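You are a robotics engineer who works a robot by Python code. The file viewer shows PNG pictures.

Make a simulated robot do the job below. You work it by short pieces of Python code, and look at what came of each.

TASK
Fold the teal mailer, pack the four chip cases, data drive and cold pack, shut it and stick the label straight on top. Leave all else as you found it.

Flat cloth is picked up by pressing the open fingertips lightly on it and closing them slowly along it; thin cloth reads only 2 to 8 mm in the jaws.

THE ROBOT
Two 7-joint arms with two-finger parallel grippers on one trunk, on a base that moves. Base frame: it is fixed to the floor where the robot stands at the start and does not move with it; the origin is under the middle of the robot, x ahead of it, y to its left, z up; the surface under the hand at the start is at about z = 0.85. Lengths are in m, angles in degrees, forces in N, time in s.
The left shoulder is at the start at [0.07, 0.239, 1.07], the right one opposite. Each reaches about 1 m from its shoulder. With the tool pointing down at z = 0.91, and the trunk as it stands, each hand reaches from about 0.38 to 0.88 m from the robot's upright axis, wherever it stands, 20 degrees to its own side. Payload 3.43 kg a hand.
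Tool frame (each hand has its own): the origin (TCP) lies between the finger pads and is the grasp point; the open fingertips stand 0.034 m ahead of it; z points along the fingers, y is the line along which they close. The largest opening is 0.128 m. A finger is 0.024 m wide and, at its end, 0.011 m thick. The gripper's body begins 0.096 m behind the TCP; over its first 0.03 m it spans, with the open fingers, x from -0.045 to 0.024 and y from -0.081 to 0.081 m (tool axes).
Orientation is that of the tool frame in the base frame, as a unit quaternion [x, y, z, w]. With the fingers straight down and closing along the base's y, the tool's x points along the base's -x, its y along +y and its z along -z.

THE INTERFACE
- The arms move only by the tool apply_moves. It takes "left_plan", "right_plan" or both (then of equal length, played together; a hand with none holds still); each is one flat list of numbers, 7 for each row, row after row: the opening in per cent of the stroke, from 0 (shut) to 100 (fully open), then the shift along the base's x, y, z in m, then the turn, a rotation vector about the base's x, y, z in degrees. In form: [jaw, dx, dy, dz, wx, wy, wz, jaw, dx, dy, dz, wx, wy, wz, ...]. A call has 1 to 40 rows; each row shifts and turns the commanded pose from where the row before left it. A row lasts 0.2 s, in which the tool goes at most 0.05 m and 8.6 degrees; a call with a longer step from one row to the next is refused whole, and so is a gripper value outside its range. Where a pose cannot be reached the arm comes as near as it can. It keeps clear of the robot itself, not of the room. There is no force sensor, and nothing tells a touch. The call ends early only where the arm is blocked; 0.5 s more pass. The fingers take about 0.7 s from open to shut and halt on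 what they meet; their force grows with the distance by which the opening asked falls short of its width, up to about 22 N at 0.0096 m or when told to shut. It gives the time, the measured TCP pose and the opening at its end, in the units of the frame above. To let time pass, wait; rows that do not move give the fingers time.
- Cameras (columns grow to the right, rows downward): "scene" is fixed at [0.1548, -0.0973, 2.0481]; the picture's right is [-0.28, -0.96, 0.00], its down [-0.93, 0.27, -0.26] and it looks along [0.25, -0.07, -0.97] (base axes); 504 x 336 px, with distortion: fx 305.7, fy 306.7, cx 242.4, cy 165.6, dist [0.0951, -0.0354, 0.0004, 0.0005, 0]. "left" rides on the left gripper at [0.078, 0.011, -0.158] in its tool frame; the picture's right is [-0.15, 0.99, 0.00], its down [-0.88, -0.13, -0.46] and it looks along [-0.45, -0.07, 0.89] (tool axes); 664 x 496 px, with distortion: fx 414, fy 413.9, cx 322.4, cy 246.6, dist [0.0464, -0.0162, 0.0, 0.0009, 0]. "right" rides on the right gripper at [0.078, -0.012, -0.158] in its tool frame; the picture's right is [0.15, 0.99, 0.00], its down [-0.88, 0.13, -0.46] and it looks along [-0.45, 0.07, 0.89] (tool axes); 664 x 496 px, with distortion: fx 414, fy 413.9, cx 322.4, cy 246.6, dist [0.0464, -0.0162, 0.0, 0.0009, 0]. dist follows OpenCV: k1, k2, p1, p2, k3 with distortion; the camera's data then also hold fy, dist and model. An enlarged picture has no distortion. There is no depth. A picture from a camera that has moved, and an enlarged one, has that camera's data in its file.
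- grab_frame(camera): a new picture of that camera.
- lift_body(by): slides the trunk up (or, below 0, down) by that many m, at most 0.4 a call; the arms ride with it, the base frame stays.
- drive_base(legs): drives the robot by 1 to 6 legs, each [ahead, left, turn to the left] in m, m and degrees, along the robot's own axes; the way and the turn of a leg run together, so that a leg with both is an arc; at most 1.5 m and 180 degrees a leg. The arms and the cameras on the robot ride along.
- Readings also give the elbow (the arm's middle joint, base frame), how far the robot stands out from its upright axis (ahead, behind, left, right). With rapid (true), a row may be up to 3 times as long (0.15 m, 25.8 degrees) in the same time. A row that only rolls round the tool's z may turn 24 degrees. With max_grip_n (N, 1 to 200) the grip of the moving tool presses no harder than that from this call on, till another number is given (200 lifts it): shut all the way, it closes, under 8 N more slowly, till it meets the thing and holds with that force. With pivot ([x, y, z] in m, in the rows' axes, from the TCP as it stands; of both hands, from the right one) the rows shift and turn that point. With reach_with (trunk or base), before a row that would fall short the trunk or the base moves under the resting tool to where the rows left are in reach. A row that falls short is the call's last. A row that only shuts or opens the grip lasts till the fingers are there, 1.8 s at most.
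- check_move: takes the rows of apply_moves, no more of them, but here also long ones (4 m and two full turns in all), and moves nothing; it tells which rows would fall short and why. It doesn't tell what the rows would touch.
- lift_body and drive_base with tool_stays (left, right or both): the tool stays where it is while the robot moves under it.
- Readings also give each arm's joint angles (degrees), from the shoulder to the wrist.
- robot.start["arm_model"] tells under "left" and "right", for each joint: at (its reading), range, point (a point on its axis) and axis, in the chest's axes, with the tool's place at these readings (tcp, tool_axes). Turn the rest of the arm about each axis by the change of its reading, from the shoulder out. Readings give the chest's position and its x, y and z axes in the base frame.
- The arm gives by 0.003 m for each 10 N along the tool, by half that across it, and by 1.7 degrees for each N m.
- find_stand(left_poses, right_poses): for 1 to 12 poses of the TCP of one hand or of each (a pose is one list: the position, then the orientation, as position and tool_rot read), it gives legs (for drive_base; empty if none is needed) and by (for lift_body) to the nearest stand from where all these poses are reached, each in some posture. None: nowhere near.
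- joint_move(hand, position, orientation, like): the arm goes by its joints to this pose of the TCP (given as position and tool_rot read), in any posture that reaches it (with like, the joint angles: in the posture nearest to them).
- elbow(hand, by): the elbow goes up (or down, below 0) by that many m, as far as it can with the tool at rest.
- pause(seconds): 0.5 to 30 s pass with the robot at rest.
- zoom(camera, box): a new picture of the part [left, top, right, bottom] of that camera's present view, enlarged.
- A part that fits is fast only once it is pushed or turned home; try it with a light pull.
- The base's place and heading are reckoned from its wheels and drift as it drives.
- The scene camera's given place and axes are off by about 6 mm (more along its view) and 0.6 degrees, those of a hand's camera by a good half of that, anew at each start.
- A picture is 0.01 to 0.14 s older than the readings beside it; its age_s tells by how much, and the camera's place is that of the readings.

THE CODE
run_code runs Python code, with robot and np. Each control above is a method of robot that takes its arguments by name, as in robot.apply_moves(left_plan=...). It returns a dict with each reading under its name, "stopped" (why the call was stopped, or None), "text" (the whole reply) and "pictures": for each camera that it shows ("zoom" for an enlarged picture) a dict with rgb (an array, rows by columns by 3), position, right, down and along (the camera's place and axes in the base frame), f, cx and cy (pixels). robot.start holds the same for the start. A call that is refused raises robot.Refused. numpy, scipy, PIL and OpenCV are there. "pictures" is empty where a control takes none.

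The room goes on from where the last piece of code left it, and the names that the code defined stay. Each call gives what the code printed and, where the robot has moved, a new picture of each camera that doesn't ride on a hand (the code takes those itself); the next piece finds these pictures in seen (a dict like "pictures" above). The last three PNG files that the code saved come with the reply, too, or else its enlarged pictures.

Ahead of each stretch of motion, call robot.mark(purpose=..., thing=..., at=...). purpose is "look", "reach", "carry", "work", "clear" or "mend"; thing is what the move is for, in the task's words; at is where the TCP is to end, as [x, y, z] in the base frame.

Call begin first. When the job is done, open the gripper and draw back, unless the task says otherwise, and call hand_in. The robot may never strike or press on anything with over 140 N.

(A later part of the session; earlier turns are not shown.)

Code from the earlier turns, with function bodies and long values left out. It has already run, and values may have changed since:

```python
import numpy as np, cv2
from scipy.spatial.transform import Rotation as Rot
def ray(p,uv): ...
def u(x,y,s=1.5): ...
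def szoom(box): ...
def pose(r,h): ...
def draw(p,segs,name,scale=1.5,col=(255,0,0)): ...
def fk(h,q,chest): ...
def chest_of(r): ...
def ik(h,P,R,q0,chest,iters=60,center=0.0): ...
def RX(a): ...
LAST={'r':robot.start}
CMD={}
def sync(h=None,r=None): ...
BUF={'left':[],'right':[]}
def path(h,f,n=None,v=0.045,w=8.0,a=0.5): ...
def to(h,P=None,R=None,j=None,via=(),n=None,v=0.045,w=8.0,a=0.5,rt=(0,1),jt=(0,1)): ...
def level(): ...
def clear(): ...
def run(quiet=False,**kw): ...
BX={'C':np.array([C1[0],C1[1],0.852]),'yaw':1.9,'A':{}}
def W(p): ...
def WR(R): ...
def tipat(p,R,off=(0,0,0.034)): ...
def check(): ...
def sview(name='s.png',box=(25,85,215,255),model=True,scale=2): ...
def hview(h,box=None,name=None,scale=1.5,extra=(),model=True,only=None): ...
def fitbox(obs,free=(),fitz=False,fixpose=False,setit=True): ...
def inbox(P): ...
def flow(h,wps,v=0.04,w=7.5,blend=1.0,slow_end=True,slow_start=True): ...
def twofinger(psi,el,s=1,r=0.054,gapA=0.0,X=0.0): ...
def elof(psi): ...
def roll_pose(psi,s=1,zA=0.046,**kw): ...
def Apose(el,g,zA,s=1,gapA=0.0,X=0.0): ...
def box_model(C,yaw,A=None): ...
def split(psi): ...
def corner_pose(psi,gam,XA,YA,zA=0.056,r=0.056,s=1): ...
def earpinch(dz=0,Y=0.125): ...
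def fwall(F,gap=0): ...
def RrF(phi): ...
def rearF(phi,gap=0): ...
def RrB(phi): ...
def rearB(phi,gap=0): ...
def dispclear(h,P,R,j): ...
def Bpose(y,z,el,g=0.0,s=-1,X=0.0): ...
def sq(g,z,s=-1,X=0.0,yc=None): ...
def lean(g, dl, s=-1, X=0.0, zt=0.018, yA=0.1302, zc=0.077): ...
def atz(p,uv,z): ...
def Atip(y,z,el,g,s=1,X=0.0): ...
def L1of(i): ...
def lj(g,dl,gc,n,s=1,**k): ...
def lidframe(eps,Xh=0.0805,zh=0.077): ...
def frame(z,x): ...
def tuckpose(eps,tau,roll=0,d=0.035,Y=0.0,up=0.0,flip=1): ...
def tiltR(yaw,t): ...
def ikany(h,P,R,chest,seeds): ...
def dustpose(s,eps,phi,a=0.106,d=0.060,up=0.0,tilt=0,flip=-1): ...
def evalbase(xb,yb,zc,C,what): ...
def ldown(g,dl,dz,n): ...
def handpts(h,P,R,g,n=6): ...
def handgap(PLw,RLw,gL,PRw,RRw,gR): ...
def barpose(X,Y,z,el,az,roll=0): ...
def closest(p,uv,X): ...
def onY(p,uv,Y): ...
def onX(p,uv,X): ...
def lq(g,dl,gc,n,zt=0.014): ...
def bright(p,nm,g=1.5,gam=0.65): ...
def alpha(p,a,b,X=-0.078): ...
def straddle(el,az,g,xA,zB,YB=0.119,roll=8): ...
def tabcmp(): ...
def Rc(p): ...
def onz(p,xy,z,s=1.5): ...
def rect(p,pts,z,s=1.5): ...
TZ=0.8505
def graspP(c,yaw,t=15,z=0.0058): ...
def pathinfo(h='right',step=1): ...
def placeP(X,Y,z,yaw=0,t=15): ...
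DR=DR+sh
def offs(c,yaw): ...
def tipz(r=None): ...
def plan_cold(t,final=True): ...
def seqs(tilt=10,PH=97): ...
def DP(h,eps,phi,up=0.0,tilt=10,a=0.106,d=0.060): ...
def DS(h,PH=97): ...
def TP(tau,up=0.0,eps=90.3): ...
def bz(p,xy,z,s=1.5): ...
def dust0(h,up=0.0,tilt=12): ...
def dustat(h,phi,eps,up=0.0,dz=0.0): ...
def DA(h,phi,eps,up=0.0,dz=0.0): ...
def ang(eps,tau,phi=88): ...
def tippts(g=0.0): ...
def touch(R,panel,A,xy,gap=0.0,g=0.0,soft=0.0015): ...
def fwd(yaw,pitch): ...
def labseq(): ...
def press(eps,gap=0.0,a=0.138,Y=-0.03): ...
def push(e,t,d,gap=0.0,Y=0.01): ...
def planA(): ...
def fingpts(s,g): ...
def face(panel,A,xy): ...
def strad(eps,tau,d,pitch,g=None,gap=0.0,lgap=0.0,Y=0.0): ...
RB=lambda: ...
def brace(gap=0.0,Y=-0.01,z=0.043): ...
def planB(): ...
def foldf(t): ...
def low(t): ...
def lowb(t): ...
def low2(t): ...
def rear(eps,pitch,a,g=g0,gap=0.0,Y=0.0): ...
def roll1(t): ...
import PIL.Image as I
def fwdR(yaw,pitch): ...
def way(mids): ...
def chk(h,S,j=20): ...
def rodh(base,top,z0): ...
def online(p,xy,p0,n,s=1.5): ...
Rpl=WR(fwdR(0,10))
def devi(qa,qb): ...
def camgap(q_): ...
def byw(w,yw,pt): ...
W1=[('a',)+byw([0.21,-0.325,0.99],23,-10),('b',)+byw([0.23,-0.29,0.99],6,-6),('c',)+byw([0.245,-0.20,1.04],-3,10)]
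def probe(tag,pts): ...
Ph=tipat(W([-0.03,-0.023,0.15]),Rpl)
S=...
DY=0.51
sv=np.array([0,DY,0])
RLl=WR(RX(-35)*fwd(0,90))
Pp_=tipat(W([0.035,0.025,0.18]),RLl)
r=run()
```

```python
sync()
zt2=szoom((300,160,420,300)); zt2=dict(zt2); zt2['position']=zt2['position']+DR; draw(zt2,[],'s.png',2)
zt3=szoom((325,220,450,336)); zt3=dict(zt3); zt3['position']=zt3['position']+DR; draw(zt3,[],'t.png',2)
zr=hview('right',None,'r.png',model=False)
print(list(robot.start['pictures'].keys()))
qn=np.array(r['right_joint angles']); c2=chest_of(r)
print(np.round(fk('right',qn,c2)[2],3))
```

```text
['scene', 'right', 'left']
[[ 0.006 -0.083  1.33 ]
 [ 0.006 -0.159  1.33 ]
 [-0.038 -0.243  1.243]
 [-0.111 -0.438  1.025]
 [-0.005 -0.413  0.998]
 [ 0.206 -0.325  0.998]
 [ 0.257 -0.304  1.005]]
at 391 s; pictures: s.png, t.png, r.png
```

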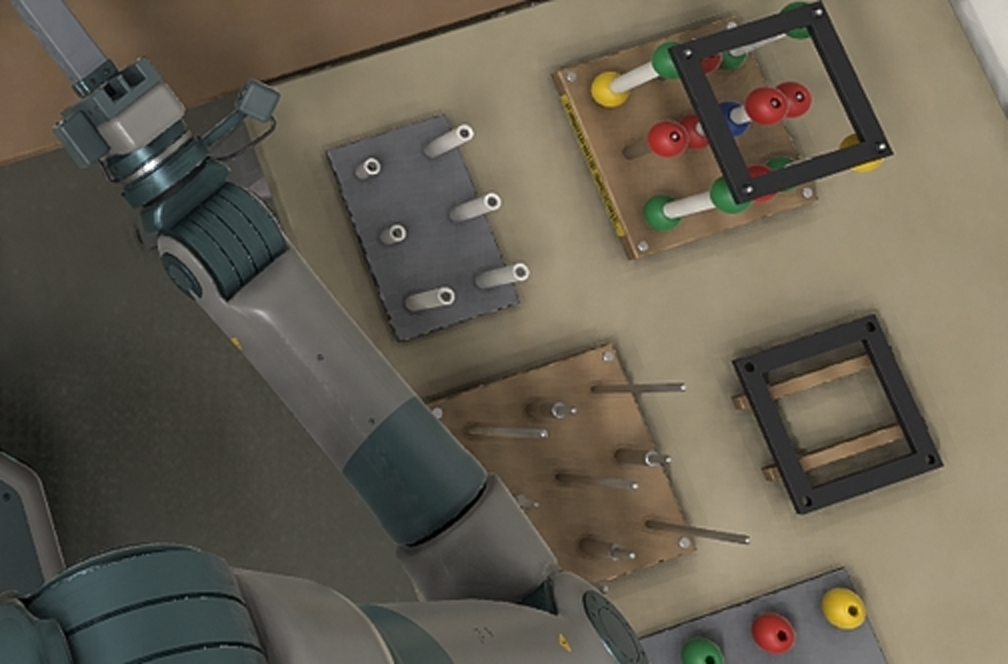

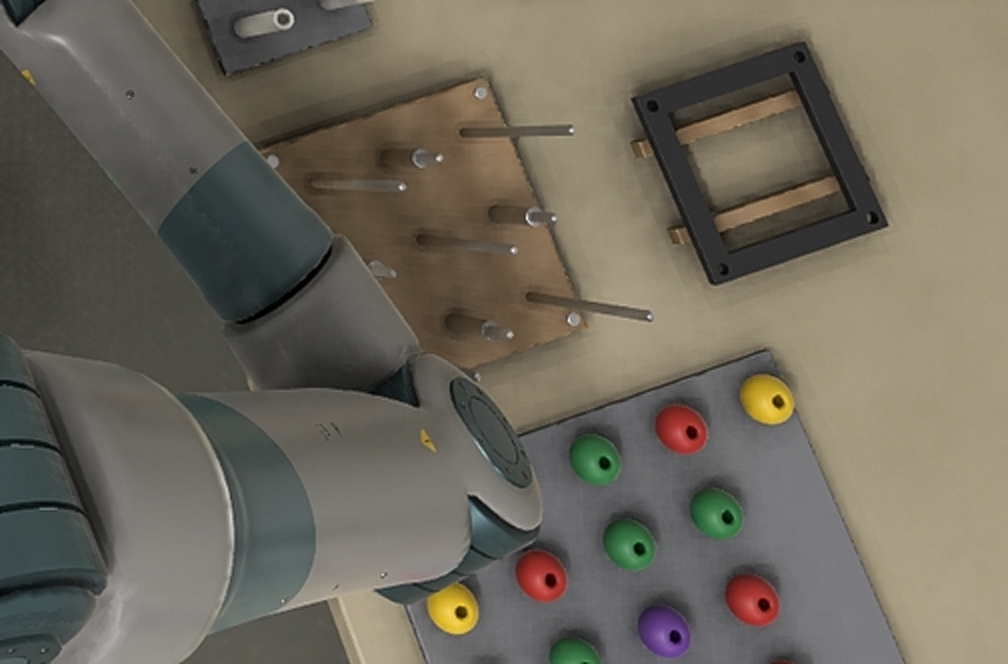

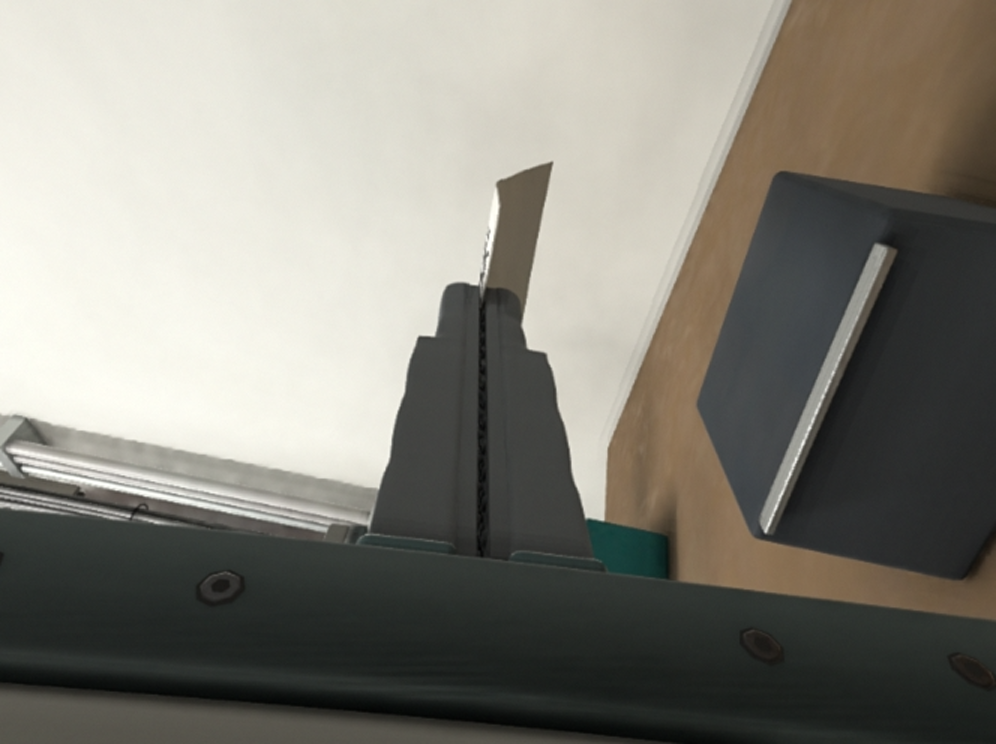

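```python
s0=robot.start['pictures']['scene']['rgb']; s1=robot.grab_frame(camera='scene')['pictures']['scene']['rgb']
crop=lambda im:cv2.resize(im[150:336,300:480],None,fx=3,fy=3,interpolation=cv2.INTER_CUBIC)
I.fromarray(np.hstack([crop(s0),crop(s1)])).save('cmp.png')
d=np.abs(s0.astype(int)-s1.astype(int)).max(2); I.fromarray(cv2.resize(np.clip(d*3,0,255).astype(np.uint8),None,fx=2,fy=2)).save('diff.png')
for b_,t_ in(((522,572),(604,589)),((468,430),(545,433)),((558,478),(635,485))):
    zt_=zt2; print(rodh(b_,t_,0.825))
```

```text
(array([-0.092, -0.512,  0.825]), np.float64(0.971), np.float64(0.0032))
(array([ 0.021, -0.509,  0.825]), np.float64(0.98), np.float64(0.0006))
(array([-0.034, -0.566,  0.825]), np.float64(0.959), np.float64(0.0006))
at 391 s; pictures: cmp.png, diff.png
```

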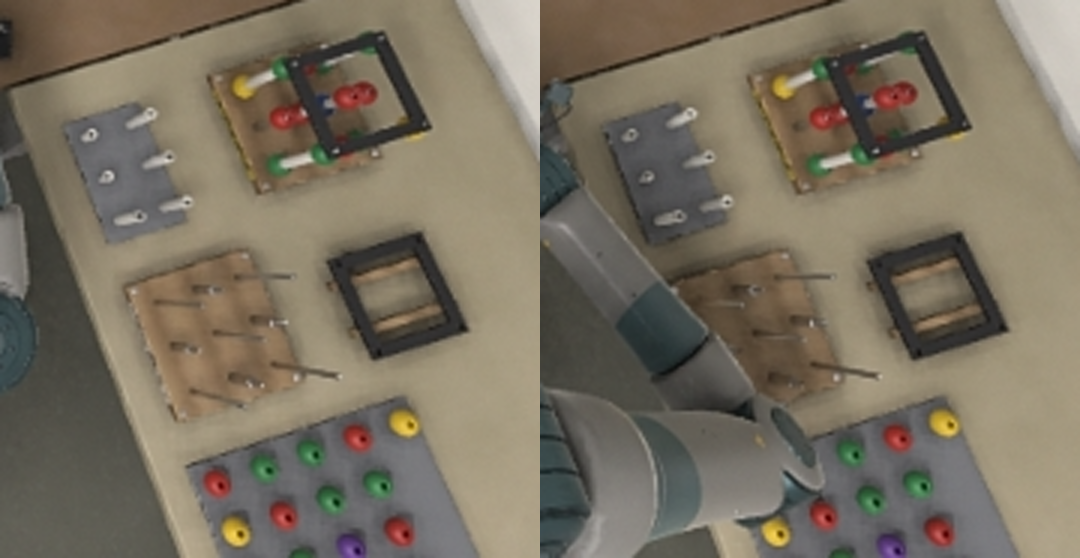

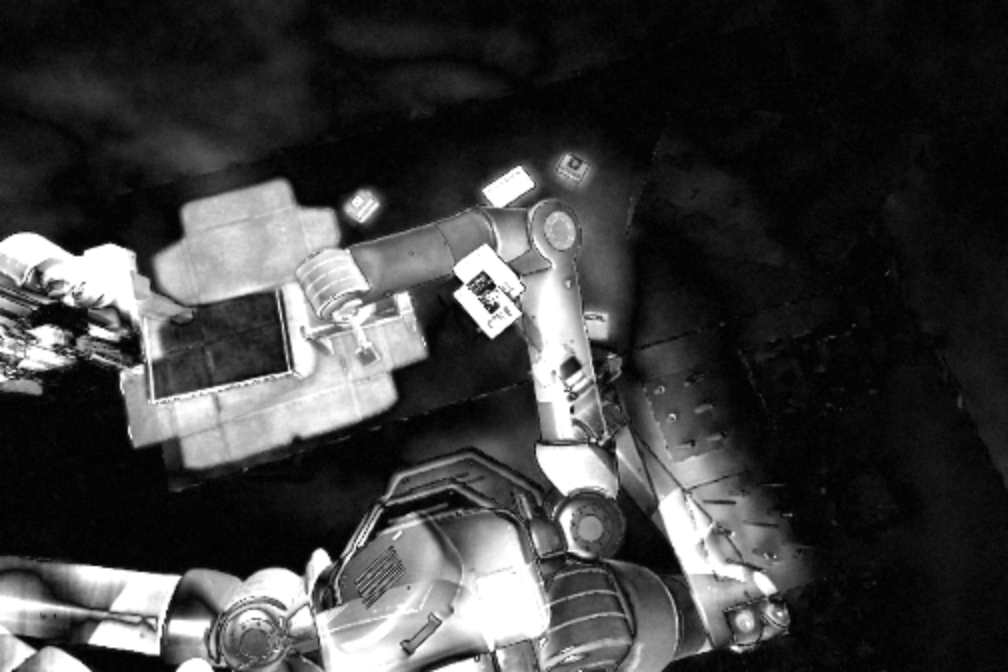

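```python
Pp_=tipat(W([0.04,0.04,0.235]),RLl)
chk('left',[('park0',Pp_,RLl),('park',Pp_-sv,RLl)],0)
robot.mark(purpose="carry",thing="label",at=Ph.tolist())
to('left',Pp_,RLl,0); assert check(); r=run()
assert not r['stopped']
r=robot.drive_base(legs=[[0.0,DY,0]],tool_stays='left'); LAST['r']=r; print(r['text']); sync()
q=sview('s.png',(50,125,170,215),model=True)
pl=hview('left',None,'l.png',model=True,only=('lid','L2','R2','F'))
zr=hview('right',None,'r.png',model=True,only=('lid','L2','R2','F'))
```

```text
park0 2; park 10; 10 rows; every row is in reach
4 rows; every row is in reach
left pos [0.5876 0.3506 1.1093] err mm [ 3.1 -2.3 -4.1] rot err [ 0.7  0.  -0.3] open 0.0 q [94.9, 52.2, -101.4, 86.2, 125.2, -67.3, -68.2] elb [0.2934, 0.6383, 1.3482]
right pos [ 0.4266 -0.237   1.0289] err mm [-0.5 -0.6 -0.7] rot err [-0.1  0.  -0. ] open 0.0004 q [-26.8, 40.7, -1.8, 124.4, -138.3, -8.2, 83.0] elb [-0.1083, -0.4358, 1.0246]
t 392.7 stopped None
time: 403.2
left_position: [0.5902, 0.3308, 1.1115]
left_tool_rot: [0.692, 0.66, -0.213, 0.201]
left_opening: 0.0
left_joint angles: [95.3, -2.8, -103.1, 66.0, 119.0, -50.1, -34.2]
left_elbow: [0.43, 0.7586, 1.3594]
right_position: [0.4311, 0.2533, 1.0282]
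right_tool_rot: [-0.545, 0.367, -0.418, 0.627]
right_opening: 0.0004
right_joint angles: [-26.9, 40.5, -1.4, 124.9, -138.3, -7.6, 82.8]
right_elbow: [-0.1041, 0.0503, 1.0256]
trunk travel left (down, up): [-0.809, 0.131]
robot x, y, heading: [-0.0606, 0.568, 0.5]
stands out: [0.72, 0.299, 0.3, 0.604]
chest position: [-0.0577, 0.5629, 1.3296]
chest axes: [[0.9999, 0.0111, -0.003], [-0.0111, 0.9999, 0.002], [0.003, -0.002, 1.0]]
at 403 s; pictures: scene, s.png, l.png, r.png
```

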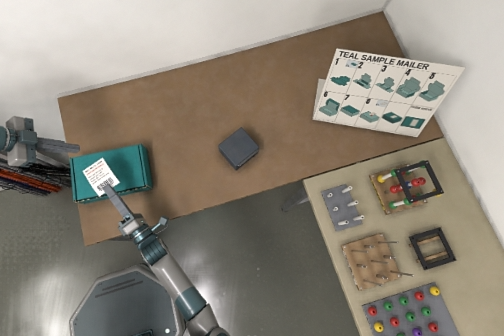

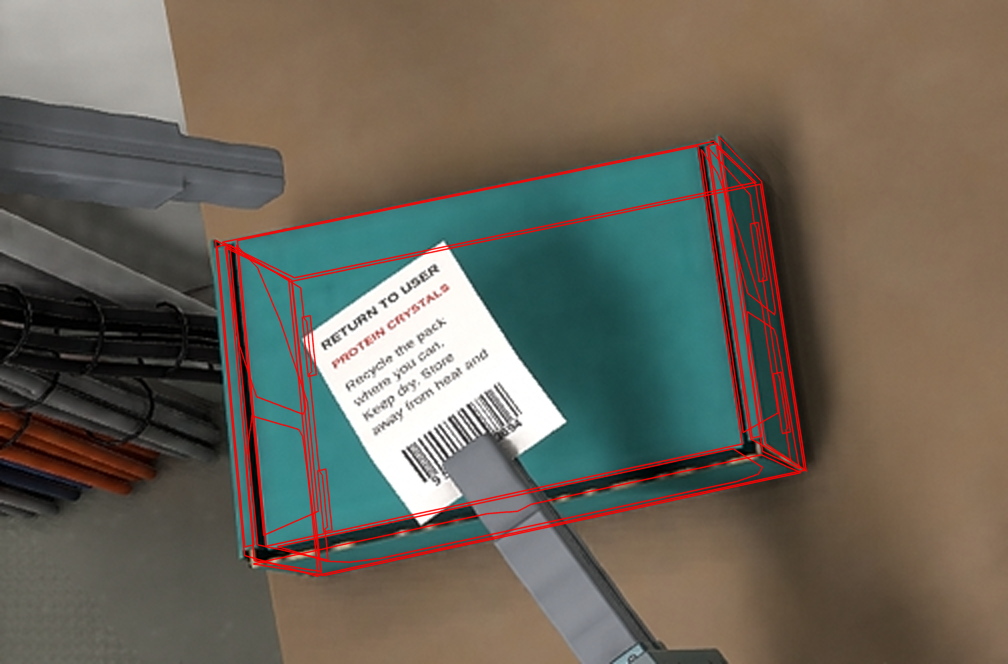

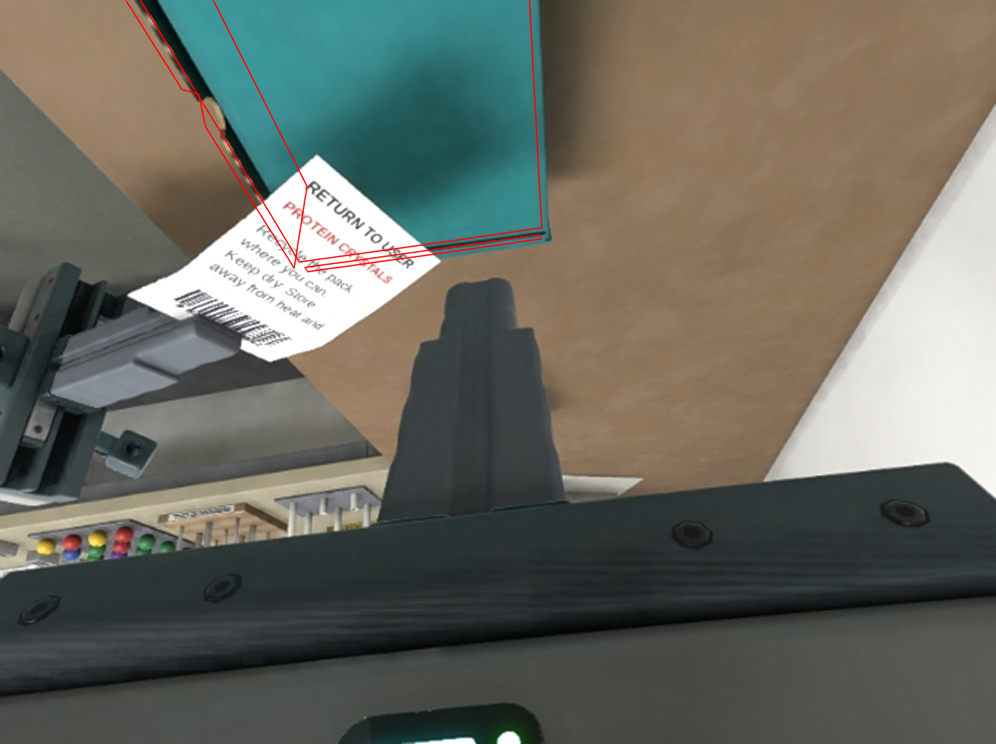

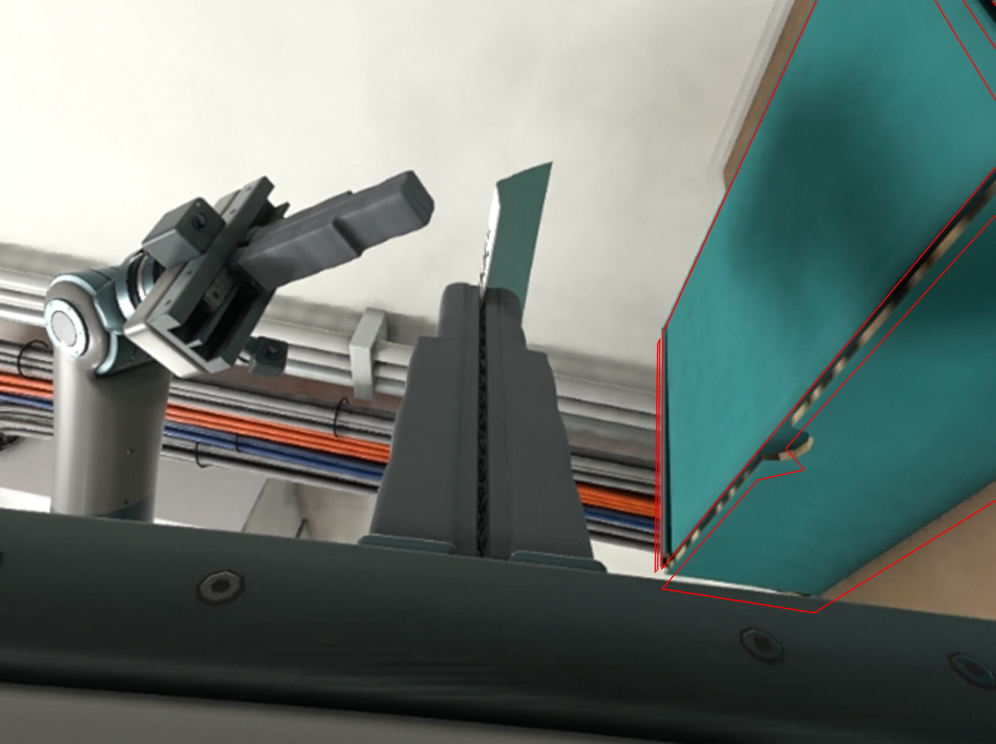

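```python
zl_=hview('left',(90,0,400,230),'l.png',model=False)
zr_=hview('right',(420,100,664,410),'r.png',model=False); bright(zr_,'r.png',1.5,0.7)
q=sview('s.png',(65,138,162,208),model=False)
```

```text
at 403 s; pictures: l.png, r.png, s.png
```

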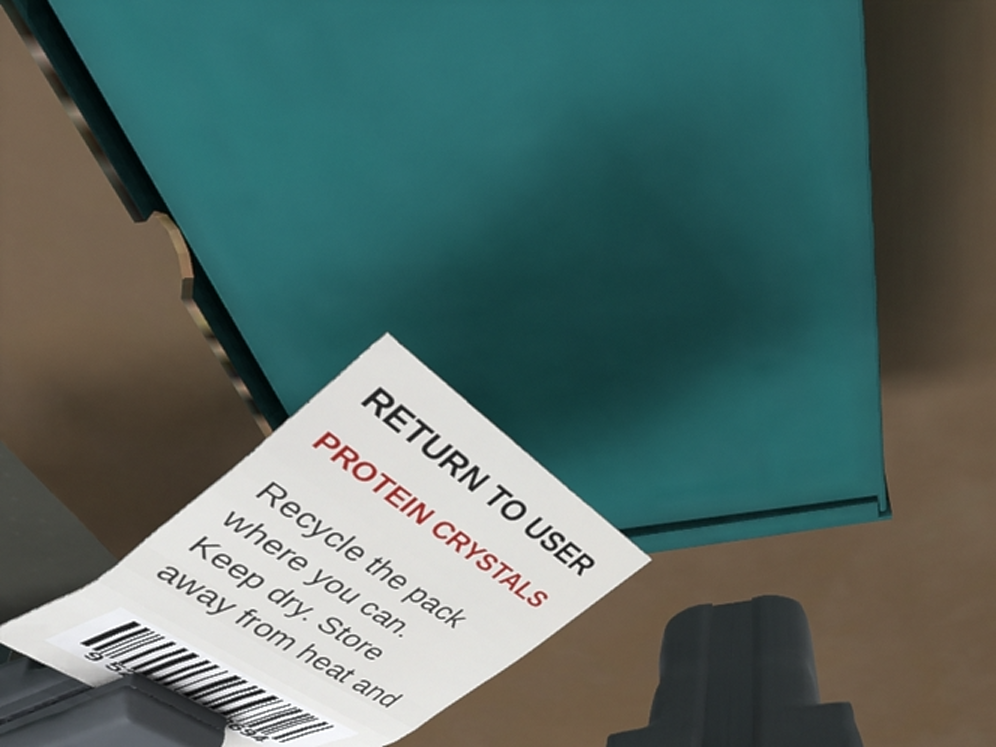

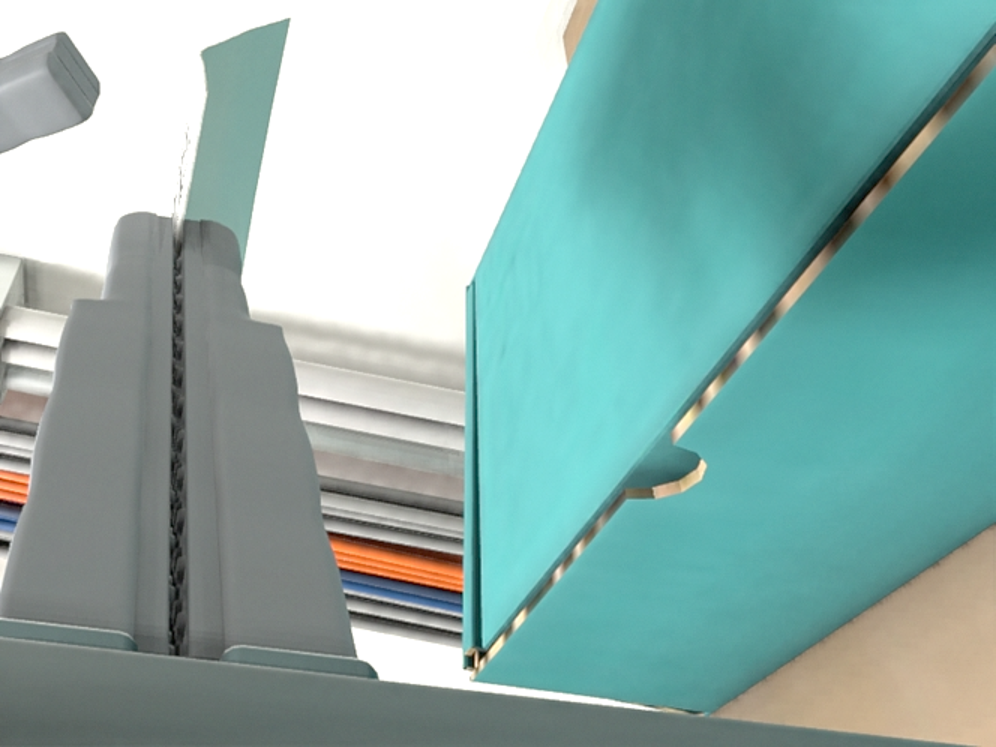

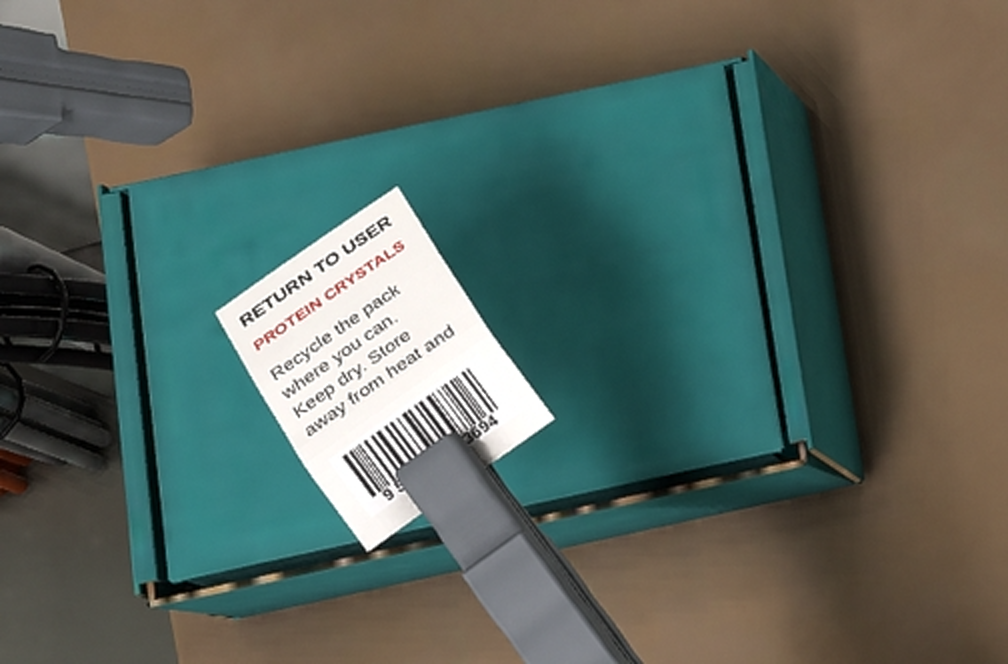

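```python
BX['A'].update(B=91.4,lid=89.5,tuck=90,dL=90,dR=90)
oS=[(q,u(861,481,2),'R1',(-0.083,-0.128)),(q,u(751,51,2),'R1',(0.083,-0.2045,0.0015)),(q,u(102,186,2),'L1',(0.083,0.2045,0.0015)),(q,u(152,604,2),'F',(-0.157,0.126,0.0015)),(q,u(804,459,2),'F',(-0.157,-0.126,0.0015)),(q,u(169,583,2),'lid',(0.3195,0.118,0.0)),(q,u(783,446,2),'lid',(0.3195,-0.118,0.0))]
cS,yS,_=fitbox(oS,setit=False)
oH=[(zl_,u(890,516),'R1',(0.083,-0.2045,0.0015)),(zl_,u(142,219),'F',(-0.157,0.0125,0.0015)),(zl_,u(186,298),'F',(-0.157,-0.0125,0.0015)),(zr_,u(470,286),'L1',(0.083,0.2045,0.0015)),(zr_,u(473,678),'F',(-0.157,0.126,0.0015)),(zr_,u(674,441),'F',(-0.157,-0.0125,0.0015)),(zr_,u(624,493),'F',(-0.157,0.0125,0.0015)),(zr_,u(707,713),'F',(-0.083,0.126,0))]
fitbox(oH[:3],setit=False); fitbox(oH[3:],setit=False); cH,yH,_=fitbox(oH,fitz=True,setit=False)
print('lid edges in scene',rect(q,[(783,446),(169,583),(129,191),(727,67)],TZ+0.0775,2))
```

```text
C [0.541  0.2961 0.8505] yaw -2.72 {} res mm [ 0.8  0.3 -2.6  0.6  1.2  0.4 -0.4 -1.7  0.2 -0.9  1.   0.2 -0.3  1.4]
C [0.5448 0.2881 0.8505] yaw -2.96 {} res mm [ 0.6  0.8 -1.4 -1.2  0.9  1.1]
C [0.5458 0.2896 0.8505] yaw -3.30 {} res mm [-1.1 -1.  -1.  -0.4  0.  -1.2 -0.4  0.9  0.4  1.2]
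C [0.5453 0.2885 0.8507] yaw -3.21 {} res mm [ 0.5  0.9 -1.4 -1.9  0.9  0.5 -1.  -1.2 -0.8 -0.2  0.5 -1.6  0.   0.6  1.   1.5]
lid edges in scene {'c': array([0.54  , 0.2957, 0.928 ]), 'l1': np.float64(0.2376), 'l2': np.float64(0.1599), 'a1': np.float64(87.3), 'a2': np.float64(-2.8)}
at 403 s; pictures: none, as the robot has not moved
```

```python
DR=DR+np.array([0.0043,-0.0072,0]); BX.update(C=np.array([0.5453,0.2888,0.8505]),yaw=-3.1)
r=LAST['r']; qR=np.array(r['right_joint angles']); c2=chest_of(r); P0,R0_,_=CMD['right']
z_=R0_.apply([0,0,1]); yw0=np.degrees(np.arctan2(z_[1],z_[0])); pt0=-np.degrees(np.arcsin(z_[2])); print(yw0,pt0,'roll',np.degrees((fwdR(yw0,pt0).inv()*R0_).as_rotvec()))
Rpl=WR(fwdR(0,10)); Ph=tipat(W([-0.03,-0.023,0.14]),Rpl)
w0=P0-R0_.apply([0,0,0.236]); w1=Ph-Rpl.apply([0,0,0.236]); print(w0,w1)
E_=fwdR(yw0,pt0).inv()*R0_
def turn(t):
    yw=np.interp(t,[0,0.2,0.8,1],[yw0,yw0-1,BX['yaw']+2,BX['yaw']]); pt=np.interp(t,[0,0.2,0.6,1],[pt0,pt0,-1,10])
    R_=fwdR(yw,pt)*Rot.from_rotvec(E_.as_rotvec()*(1-t)); s=np.interp(t,[0,0.25,0.6,1],[0,0.03,0.4,1]); w=w0+(w1-w0)*s; w[2]=np.interp(t,[0,0.22,0.6,1],[w0[2],w0[2]-0.025,w0[2]-0.01,w1[2]])
    return w+R_.apply([0,0,0.236]),R_,0
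path('right',turn,n=18,a=0.2); q_=qR.copy()
for b in BUF['right']:
    qn,ep,er,pts=ik('right',b[0],b[1],q_,c2,40,0.0); print(np.round(inbox(b[0]+b[1].apply([0,0,0.034])),3),'end z %.3f'%(inbox(b[0]+b[1].apply([0,0.027,0.125]))[2]),np.round(qn).astype(int),'dq %.0f'%np.abs(qn-q_).max(),np.round(pts[3],2)); q_=qn
for P_ in(tipat(W([-0.0375,-0.023,0.091]),Rpl),tipat(W([-0.075,-0.023,0.105]),Rpl)): BUF['right'].append((P_,Rpl,0))
check(); clear()
```

```text
22.353824827646825 -7.827898603081993 roll [0.    0.    0.266]
[0.2149 0.1644 0.9961] [0.2486 0.2818 1.0374]
[-0.081 -0.027  0.177] end z 0.163 [ -26   40   -2  124 -139   -8   82] dq 1 [-0.1   0.05  1.02]
[-0.08  -0.028  0.171] end z 0.157 [ -26   40   -3  123 -139   -8   82] dq 1 [-0.1   0.05  1.02]
[-0.08  -0.028  0.165] end z 0.151 [ -26   39   -4  122 -139   -9   82] dq 1 [-0.1   0.05  1.01]
[-0.079 -0.029  0.159] end z 0.145 [ -26   39   -4  121 -140  -10   82] dq 1 [-0.1   0.05  1.01]
[-0.074 -0.036  0.154] end z 0.138 [ -26   37   -2  121 -140   -7   81] dq 3 [-0.11  0.07  1.  ]
[-0.068 -0.038  0.152] end z 0.134 [ -25   33    0  122 -140   -3   79] dq 4 [-0.11  0.09  0.99]
[-0.062 -0.04   0.149] end z 0.130 [ -24   29    2  123 -140    1   77] dq 4 [-0.11  0.11  0.97]
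[-0.057 -0.043  0.147] end z 0.126 [ -23   25    4  123 -141    5   76] dq 4 [-0.11  0.14  0.96]
[-0.053 -0.045  0.144] end z 0.122 [ -23   21    6  124 -141    9   73] dq 4 [-0.11  0.17  0.95]
[-0.048 -0.048  0.142] end z 0.118 [ -22   17    8  124 -142   13   71] dq 4 [-0.11  0.2   0.94]
[-0.044 -0.05   0.14 ] end z 0.114 [ -20   12   10  125 -142   17   68] dq 5 [-0.1   0.23  0.93]
[-0.041 -0.05   0.14 ] end z 0.111 [ -18    6   13  126 -143   23   64] dq 6 [-0.09  0.27  0.92]
[-0.038 -0.049  0.14 ] end z 0.109 [ -16    0   17  128 -143   29   60] dq 6 [-0.08  0.32  0.91]
[-0.035 -0.049  0.14 ] end z 0.106 [ -14   -7   20  129 -144   34   55] dq 6 [-0.06  0.36  0.91]
[-0.034 -0.043  0.14 ] end z 0.104 [ -12  -12   23  130 -144   39   52] dq 5 [-0.05  0.4   0.91]
[-0.032 -0.036  0.14 ] end z 0.102 [ -10  -15   24  131 -146   42   50] dq 3 [-0.03  0.42  0.91]
[-0.031 -0.029  0.14 ] end z 0.099 [  -9  -17   24  132 -149   44   51] dq 3 [-0.03  0.43  0.92]
[-0.03  -0.023  0.14 ] end z 0.098 [  -9  -18   24  132 -152   46   52] dq 3 [-0.02  0.45  0.92]
20 rows; every row is in reach
at 403 s; pictures: scene
```

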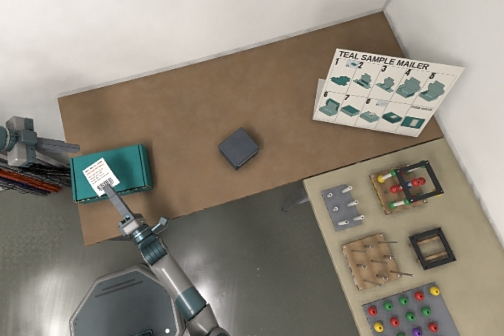

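```python
def swivel(q0,dz):
    q_=q0.copy(); z0=fk('right',q_,c2)[2][3][2]; P_,R_=pose(LAST['r'],'right')
    for it in range(400):
        p_,Rr,pts,axs=fk('right',q_,c2)
        if pts[3][2]>=z0+dz: break
        J=np.r_[np.cross(axs,p_-pts).T,0.3*axs.T]; nv=np.linalg.svd(J)[2][-1]
        if fk('right',q_+nv,c2)[2][3][2]<pts[3][2]: nv=-nv
        q_=ik('right',P_,R_,q_+nv*1.5,c2,5,0.0)[0]
    return q_
def simul(q_,rows_):
    out=[]
    for b in rows_:
        qn,ep,er,pts=ik('right',b[0],b[1],q_,c2,40,0.0); out.append((qn,np.abs(qn-q_).max(),pts[3])); q_=qn
    return out
for dz in(0.04,0.08,0.12):
    qs=swivel(qR,dz); print(dz,np.round(qs),np.round(fk('right',qs,c2)[2][3],2))
    to('right',Ph,Rpl,0,n=10); BUF['right']+=[(P_,Rpl,0) for P_ in(tipat(W([-0.0375,-0.023,0.091]),Rpl),tipat(W([-0.075,-0.023,0.105]),Rpl))]
    o=simul(qs,BUF['right']); clear()
    for i in(2,5,9,10,11): print('    ',np.round(o[i][0]).astype(int),'dq %.0f'%o[i][1],np.round(o[i][2],2))
```

```text
0.04 [ -24.   51.  -12.  125. -104.  -19.   52.] [-0.07 -0.    1.06]
     [-22  47 -13 128 -68 -20  14] dq 11 [-0.07  0.01  1.04]
     [-12  50 -26 131 -48 -40  -5] dq 6 [-0.02  0.01  1.04]
     [ -4  45 -32 132 -37 -56 -18] dq 3 [0.02 0.03 1.01]
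     [ -8  42 -32 126 -45 -51 -13] dq 8 [-0.    0.05  1.  ]
     [-13  43 -31 132 -47 -53 -13] dq 6 [-0.03  0.04  1.01]
0.08 [-19.  60. -24. 125. -96. -31.  47.] [-0.03 -0.04  1.1 ]
     [-18  55 -23 128 -73 -30  22] dq 10 [-0.03 -0.02  1.08]
     [ -9  53 -31 131 -51 -44  -1] dq 6 [-0.   -0.01  1.06]
     [ -2  47 -36 132 -38 -59 -15] dq 3 [0.03 0.02 1.02]
     [ -5  45 -36 126 -46 -54  -9] dq 8 [0.01 0.04 1.01]
     [-10  46 -36 132 -48 -57  -9] dq 6 [-0.01  0.03  1.02]
0.12 [ -8.  68. -42. 125. -92. -42.  45.] [ 0.01 -0.06  1.14]
     [ -7  64 -41 128 -74 -42  28] dq 7 [ 0.02 -0.05  1.12]
     [ -2  59 -43 131 -54 -51   7] dq 6 [ 0.03 -0.03  1.09]
     [  5  52 -46 132 -40 -64  -8] dq 2 [0.06 0.   1.05]
     [  1  50 -46 126 -48 -60  -2] dq 7 [0.04 0.01 1.03]
     [ -3  52 -47 132 -50 -63  -3] dq 6 [0.02 0.   1.04]
at 403 s; pictures: none, as the robot has not moved
```

```python
q=sview('s.png',(25,85,215,255))
pl=hview('left',name='l.png',model=False)
pr=hview('right',name='r.png',model=False)
```

```text
at 403 s; pictures: s.png, l.png, r.png
```

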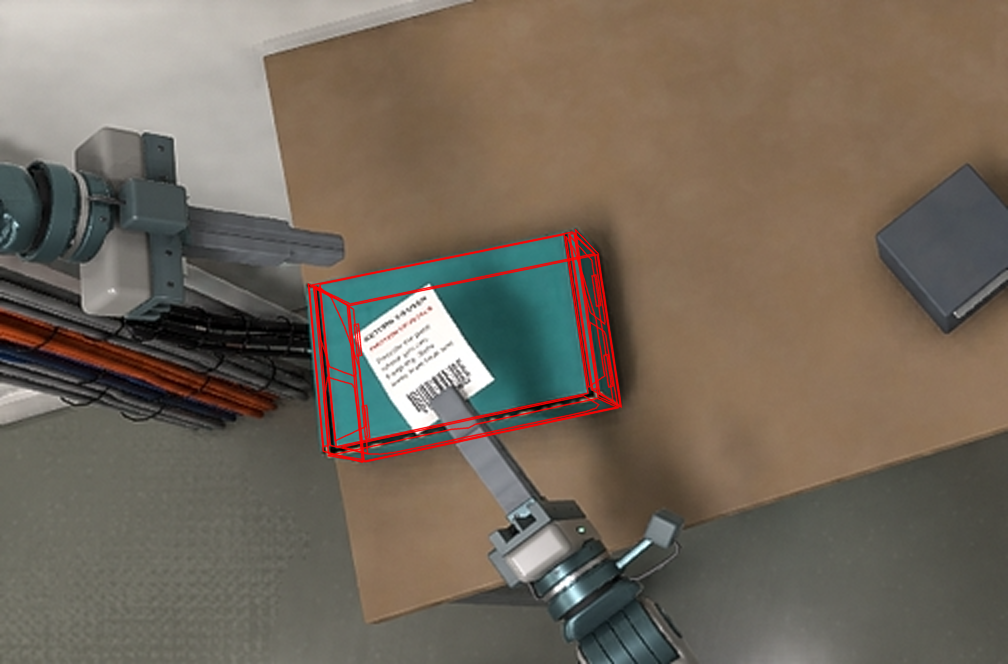

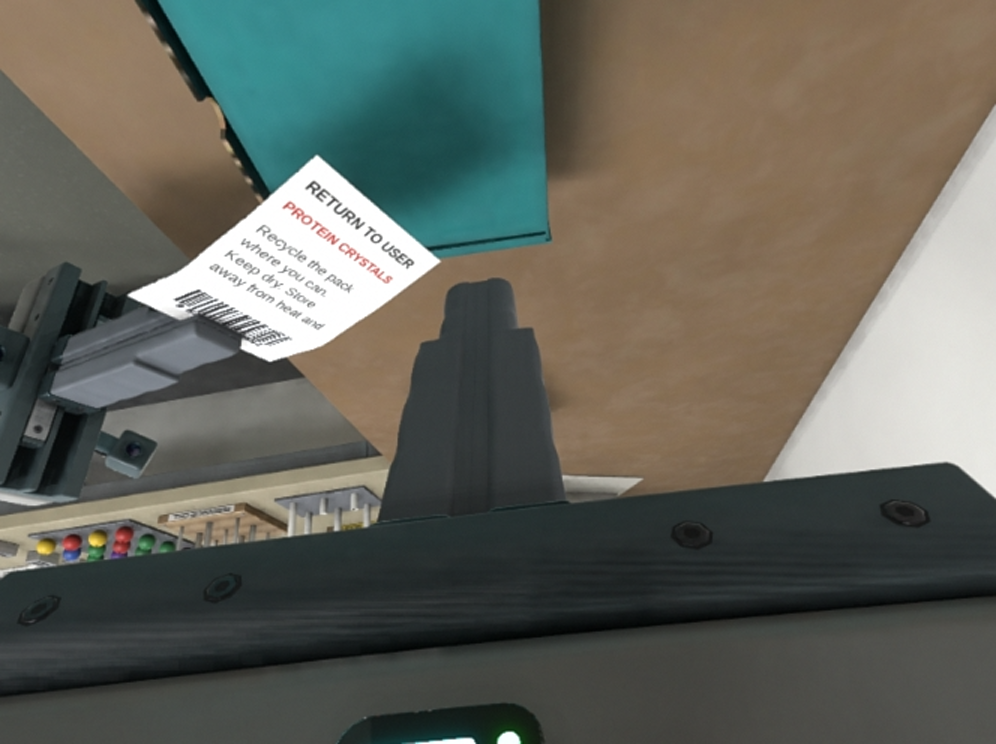

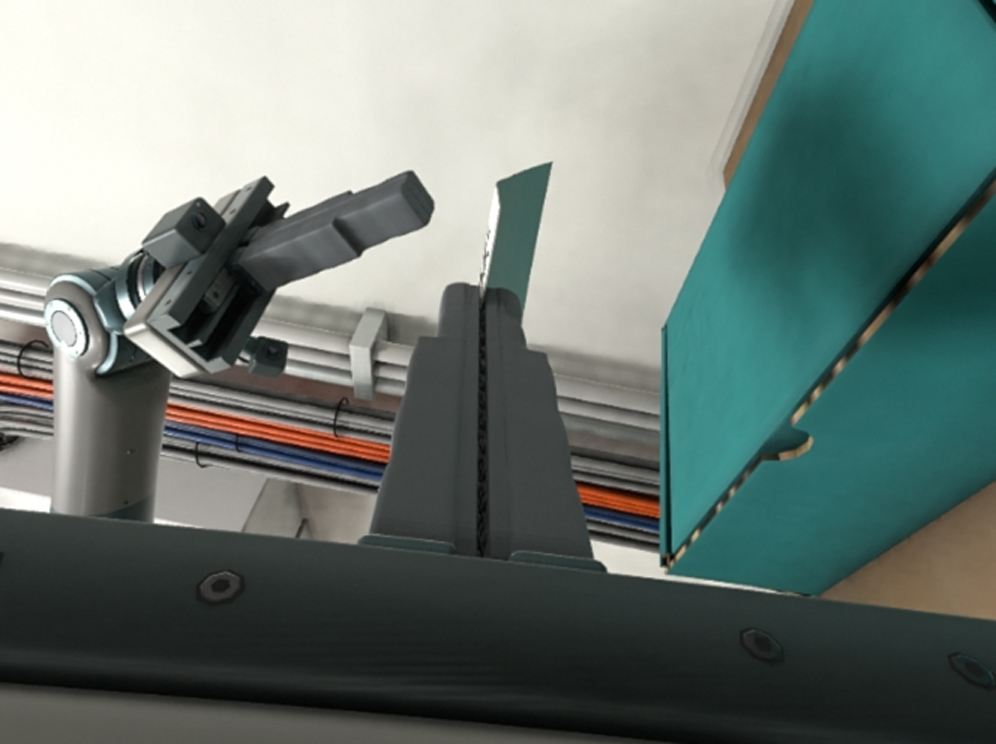

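```python
Rpl=WR(fwdR(0,10)); Ph=tipat(W([-0.03,-0.018,0.14]),Rpl)
robot.mark(purpose='carry',thing='label',at=[float(x) for x in Ph])
r=robot.elbow(hand='right',by=0.05); LAST['r']=r; print(r['text'][:600]); sync()
print(r['right_joint angles'],r['right_elbow'],r['right_position'])
c2=chest_of(r)
to('right',Ph,Rpl,0,n=10); 
o=simul(np.array(r['right_joint angles']),BUF['right'])
for qn,d,e in o: print(np.round(qn,0),round(d,1),np.round(e,3))
print(check()); clear()
```

```text
time: 404.6
left_position: [0.5904, 0.3307, 1.1113]
left_tool_rot: [0.692, 0.66, -0.213, 0.201]
left_opening: 0.0
left_joint angles: [95.4, -2.7, -103.1, 66.1, 119.0, -50.1, -34.1]
left_elbow: [0.43, 0.7586, 1.3594]
right_position: [0.4313, 0.2532, 1.0281]
right_tool_rot: [-0.545, 0.368, -0.418, 0.627]
right_opening: 0.0004
right_joint angles: [-25.1, 51.4, -11.6, 125.0, -104.4, -19.6, 52.2]
right_elbow: [-0.0721, -0.0022, 1.0701]
trunk travel left (down, up): [-0.809, 0.131]
robot x, y, heading: [-0.0607, 0.568, 0.5]
stands out: [0.72, 0.299, 0.299, 0.661]
chest position: [-0.0573, 0.5626, 1.
[-25.1, 51.4, -11.6, 125.0, -104.4, -19.6, 52.2] [-0.0721, -0.0022, 1.0701] [0.4313, 0.2532, 1.0281]
[-25.  46.  -8. 126. -97. -13.  43.] 9.0 [-0.083  0.018  1.04 ]
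[-25.  42.  -6. 127. -77. -10.  21.] 22.0 [-0.091  0.04   1.021]
[-22.  47. -14. 128. -67. -21.  13.] 10.5 [-0.066  0.013  1.04 ]
[-19.  49. -19. 129. -59. -28.   6.] 7.8 [-0.047  0.004  1.045]
[-15.  50. -23. 130. -53. -35.  -0.] 6.5 [-0.031  0.003  1.044]
[-12.  49. -26. 131. -48. -40.  -6.] 5.9 [-0.017  0.007  1.038]
[ -9.  48. -29. 132. -44. -46. -10.] 5.3 [-0.005  0.015  1.029]
[ -7.  47. -31. 132. -41. -50. -14.] 4.7 [0.006 0.023 1.02 ]
[ -5.  45. -32. 132. -39. -54. -17.] 3.8 [0.015 0.032 1.012]
[ -4.  44. -32. 132. -37. -57. -19.] 2.7 [0.021 0.039 1.006]
10 rows; every row is in reach
True
at 405 s; pictures: scene
```

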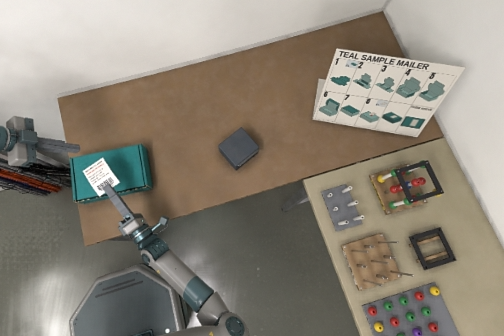

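```python
print(chk('right',[('hover',Ph,Rpl),('land',tipat(W([-0.0285,-0.018,0.113]),Rpl),Rpl),('down',tipat(W([-0.0375,-0.018,0.091]),Rpl),Rpl),('out',tipat(W([-0.075,-0.018,0.105]),Rpl),Rpl)],0))
to('right',Ph,Rpl,0,n=12)
assert check()
r=run()
print(r['right_joint angles'],r['right_elbow'])
q=sview('s.png',(55,125,175,215),model=False)
pl=hview('left',name='l.png',model=False)
pr=hview('right',name='r.png',model=False)
```

```text
hover 3; land 4; down 5; out 6; 6 rows; every row is in reach
True
12 rows; every row is in reach
left pos [0.5903 0.3309 1.1117] err mm [-0.1  0.2  0.4] rot err [-0.3 -0.   0.1] open 0.0 q [95.3, -2.8, -103.1, 66.1, 119.0, -50.0, -34.1] elb [0.4288, 0.7585, 1.3586]
right pos [0.4801 0.2753 0.9965] err mm [-0.8  1.   0.1] rot err [-0.1  0.2  0.1] open 0.0004 q [-4.8, 43.9, -31.4, 133.1, -37.0, -56.5, -19.5] elb [0.0173, 0.0436, 1.0085]
t 407.9 stopped None
[-4.8, 43.9, -31.4, 133.1, -37.0, -56.5, -19.5] [0.0173, 0.0436, 1.0085]
at 408 s; pictures: scene, s.png, l.png, r.png
```

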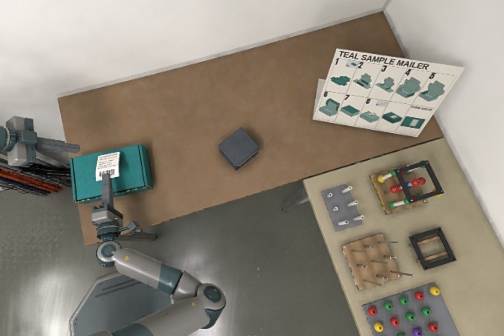

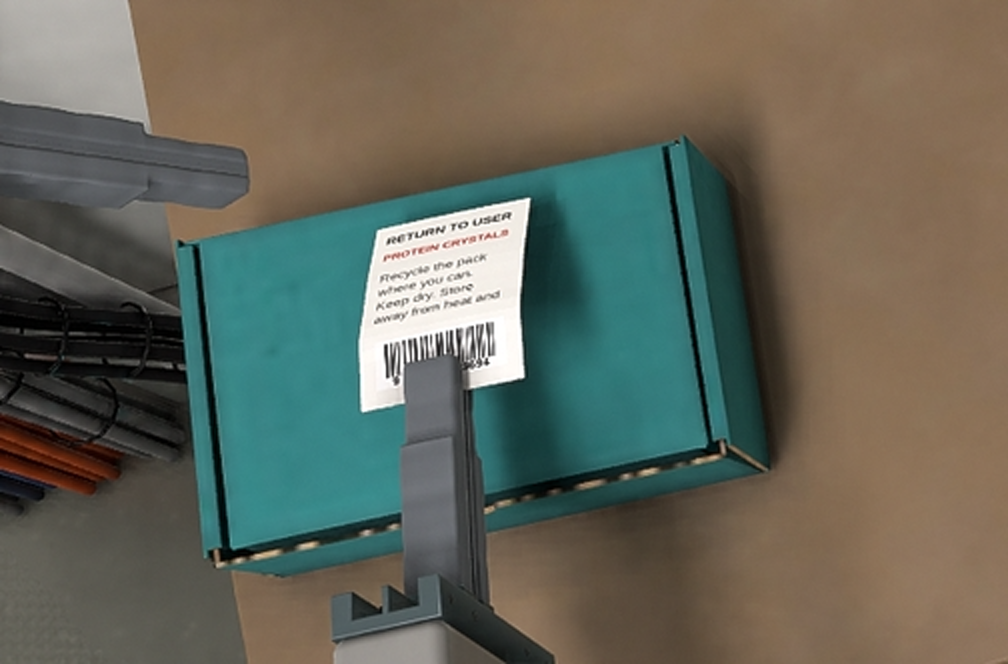

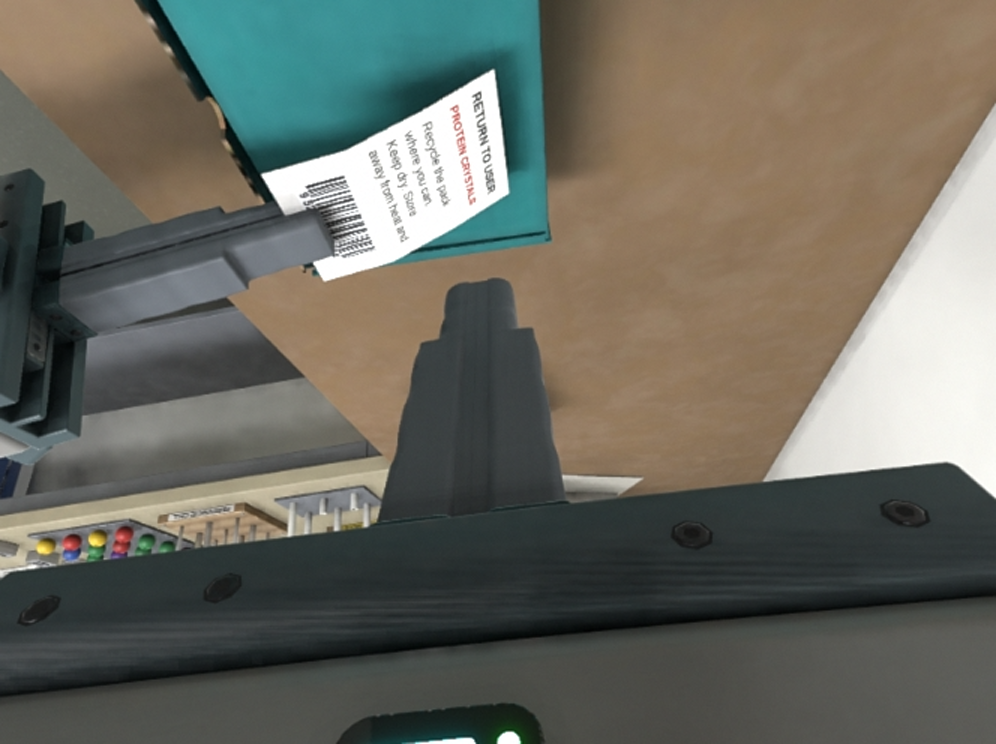

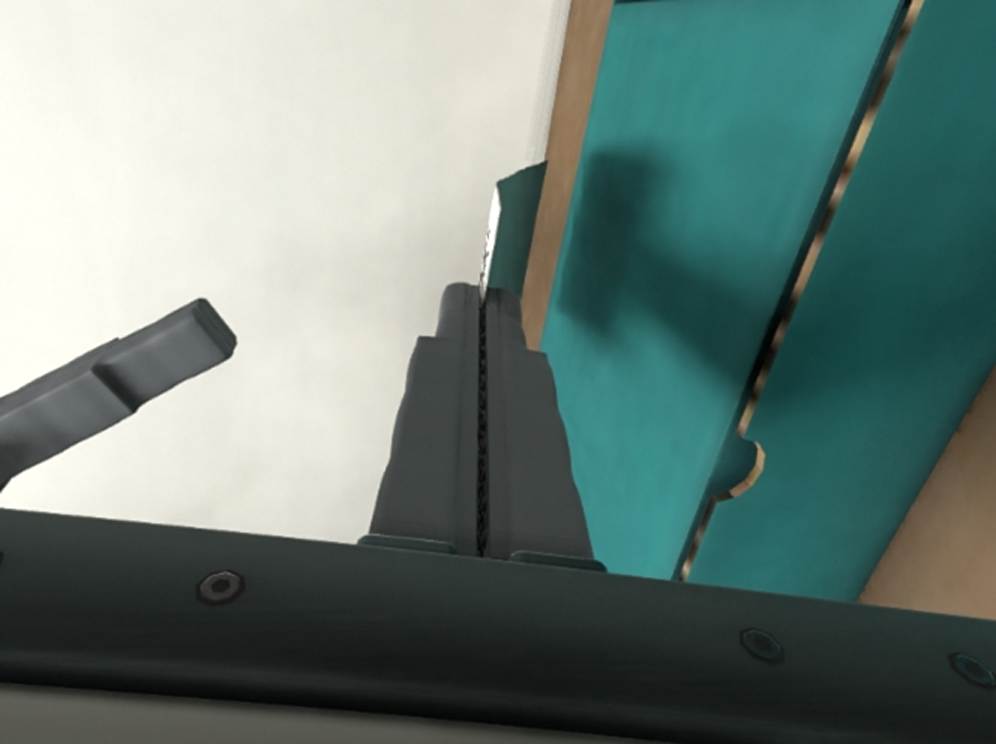

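```python
S={'fl':(377,228),'fr':(531,198),'nr':(524,378),'nl':(362,412)}
Lc={'fl':(509,192),'fr':(494,70),'nr':(262,174),'nl':(325,281)}
def tri2(a,xa,sa,b,xb,sb):
    va=ray(a,[u(xa[0],xa[1],sa)])[0]; vb=ray(b,[u(xb[0],xb[1],sb)])[0]
    A_=np.c_[va,-vb]; t=np.linalg.lstsq(A_,b['position']-a['position'],rcond=None)[0]
    p1=a['position']+va*t[0]; p2=b['position']+vb*t[1]
    return (p1+p2)/2,np.linalg.norm(p1-p2)
for k in S:
    p,e=tri2(q,S[k],2,pl,Lc[k],1.5); print(k,np.round(inbox(p),4),round(e*1000,1))
p,e=tri2(q,(178,241),2,pl,(551,240),1.5); print('box back-left',np.round(inbox(p),4),round(e*1000,1))
# lid corners by scene
for nme,xy in {'lid bl':(198,243),'lid br':(662,147),'lid fr':(704,447),'lid fl':(229,548),'box bl':(178,241),'box br':(685,136),'box fr':(724,440),'box fl':(205,556)}.items():
    print(nme,np.round(inbox(onz(q,xy,TZ+0.0775,2)),4))
print(rect(q,[(198,243),(662,147),(704,447),(229,548)],TZ+0.0775,2))
q2=sview('s.png',(55,125,175,215),model=True)
hview('left',name='l.png',model=True,only=['lid'])
hview('right',name='r.png',model=True,only=['lid','F'])
```

```text
fl [0.0489 0.0002 0.1505] 17.8
fr [ 0.0699 -0.0326  0.0376] 25.4
nr [-0.0503 -0.0311  0.0998] 39.1
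nl [-0.0418 -0.0013  0.1804] 34.9
box back-left [0.0465 0.0588 0.224 ] 42.5
lid bl [0.0796 0.1199 0.0775]
lid br [ 0.0804 -0.118   0.0775]
lid fr [-0.0814 -0.1172  0.0775]
lid fl [-0.0814  0.1184  0.0775]
box bl [0.0828 0.1297 0.0775]
box br [ 0.0838 -0.1305  0.0775]
box fr [-0.08   -0.1274  0.0775]
box fl [-0.0829  0.1302  0.0775]
{'c': array([0.5446, 0.2896, 0.928 ]), 'l1': np.float64(0.2367), 'l2': np.float64(0.1614), 'a1': np.float64(-93.0), 'a2': np.float64(177.0)}
at 408 s; pictures: s.png, l.png, r.png
```

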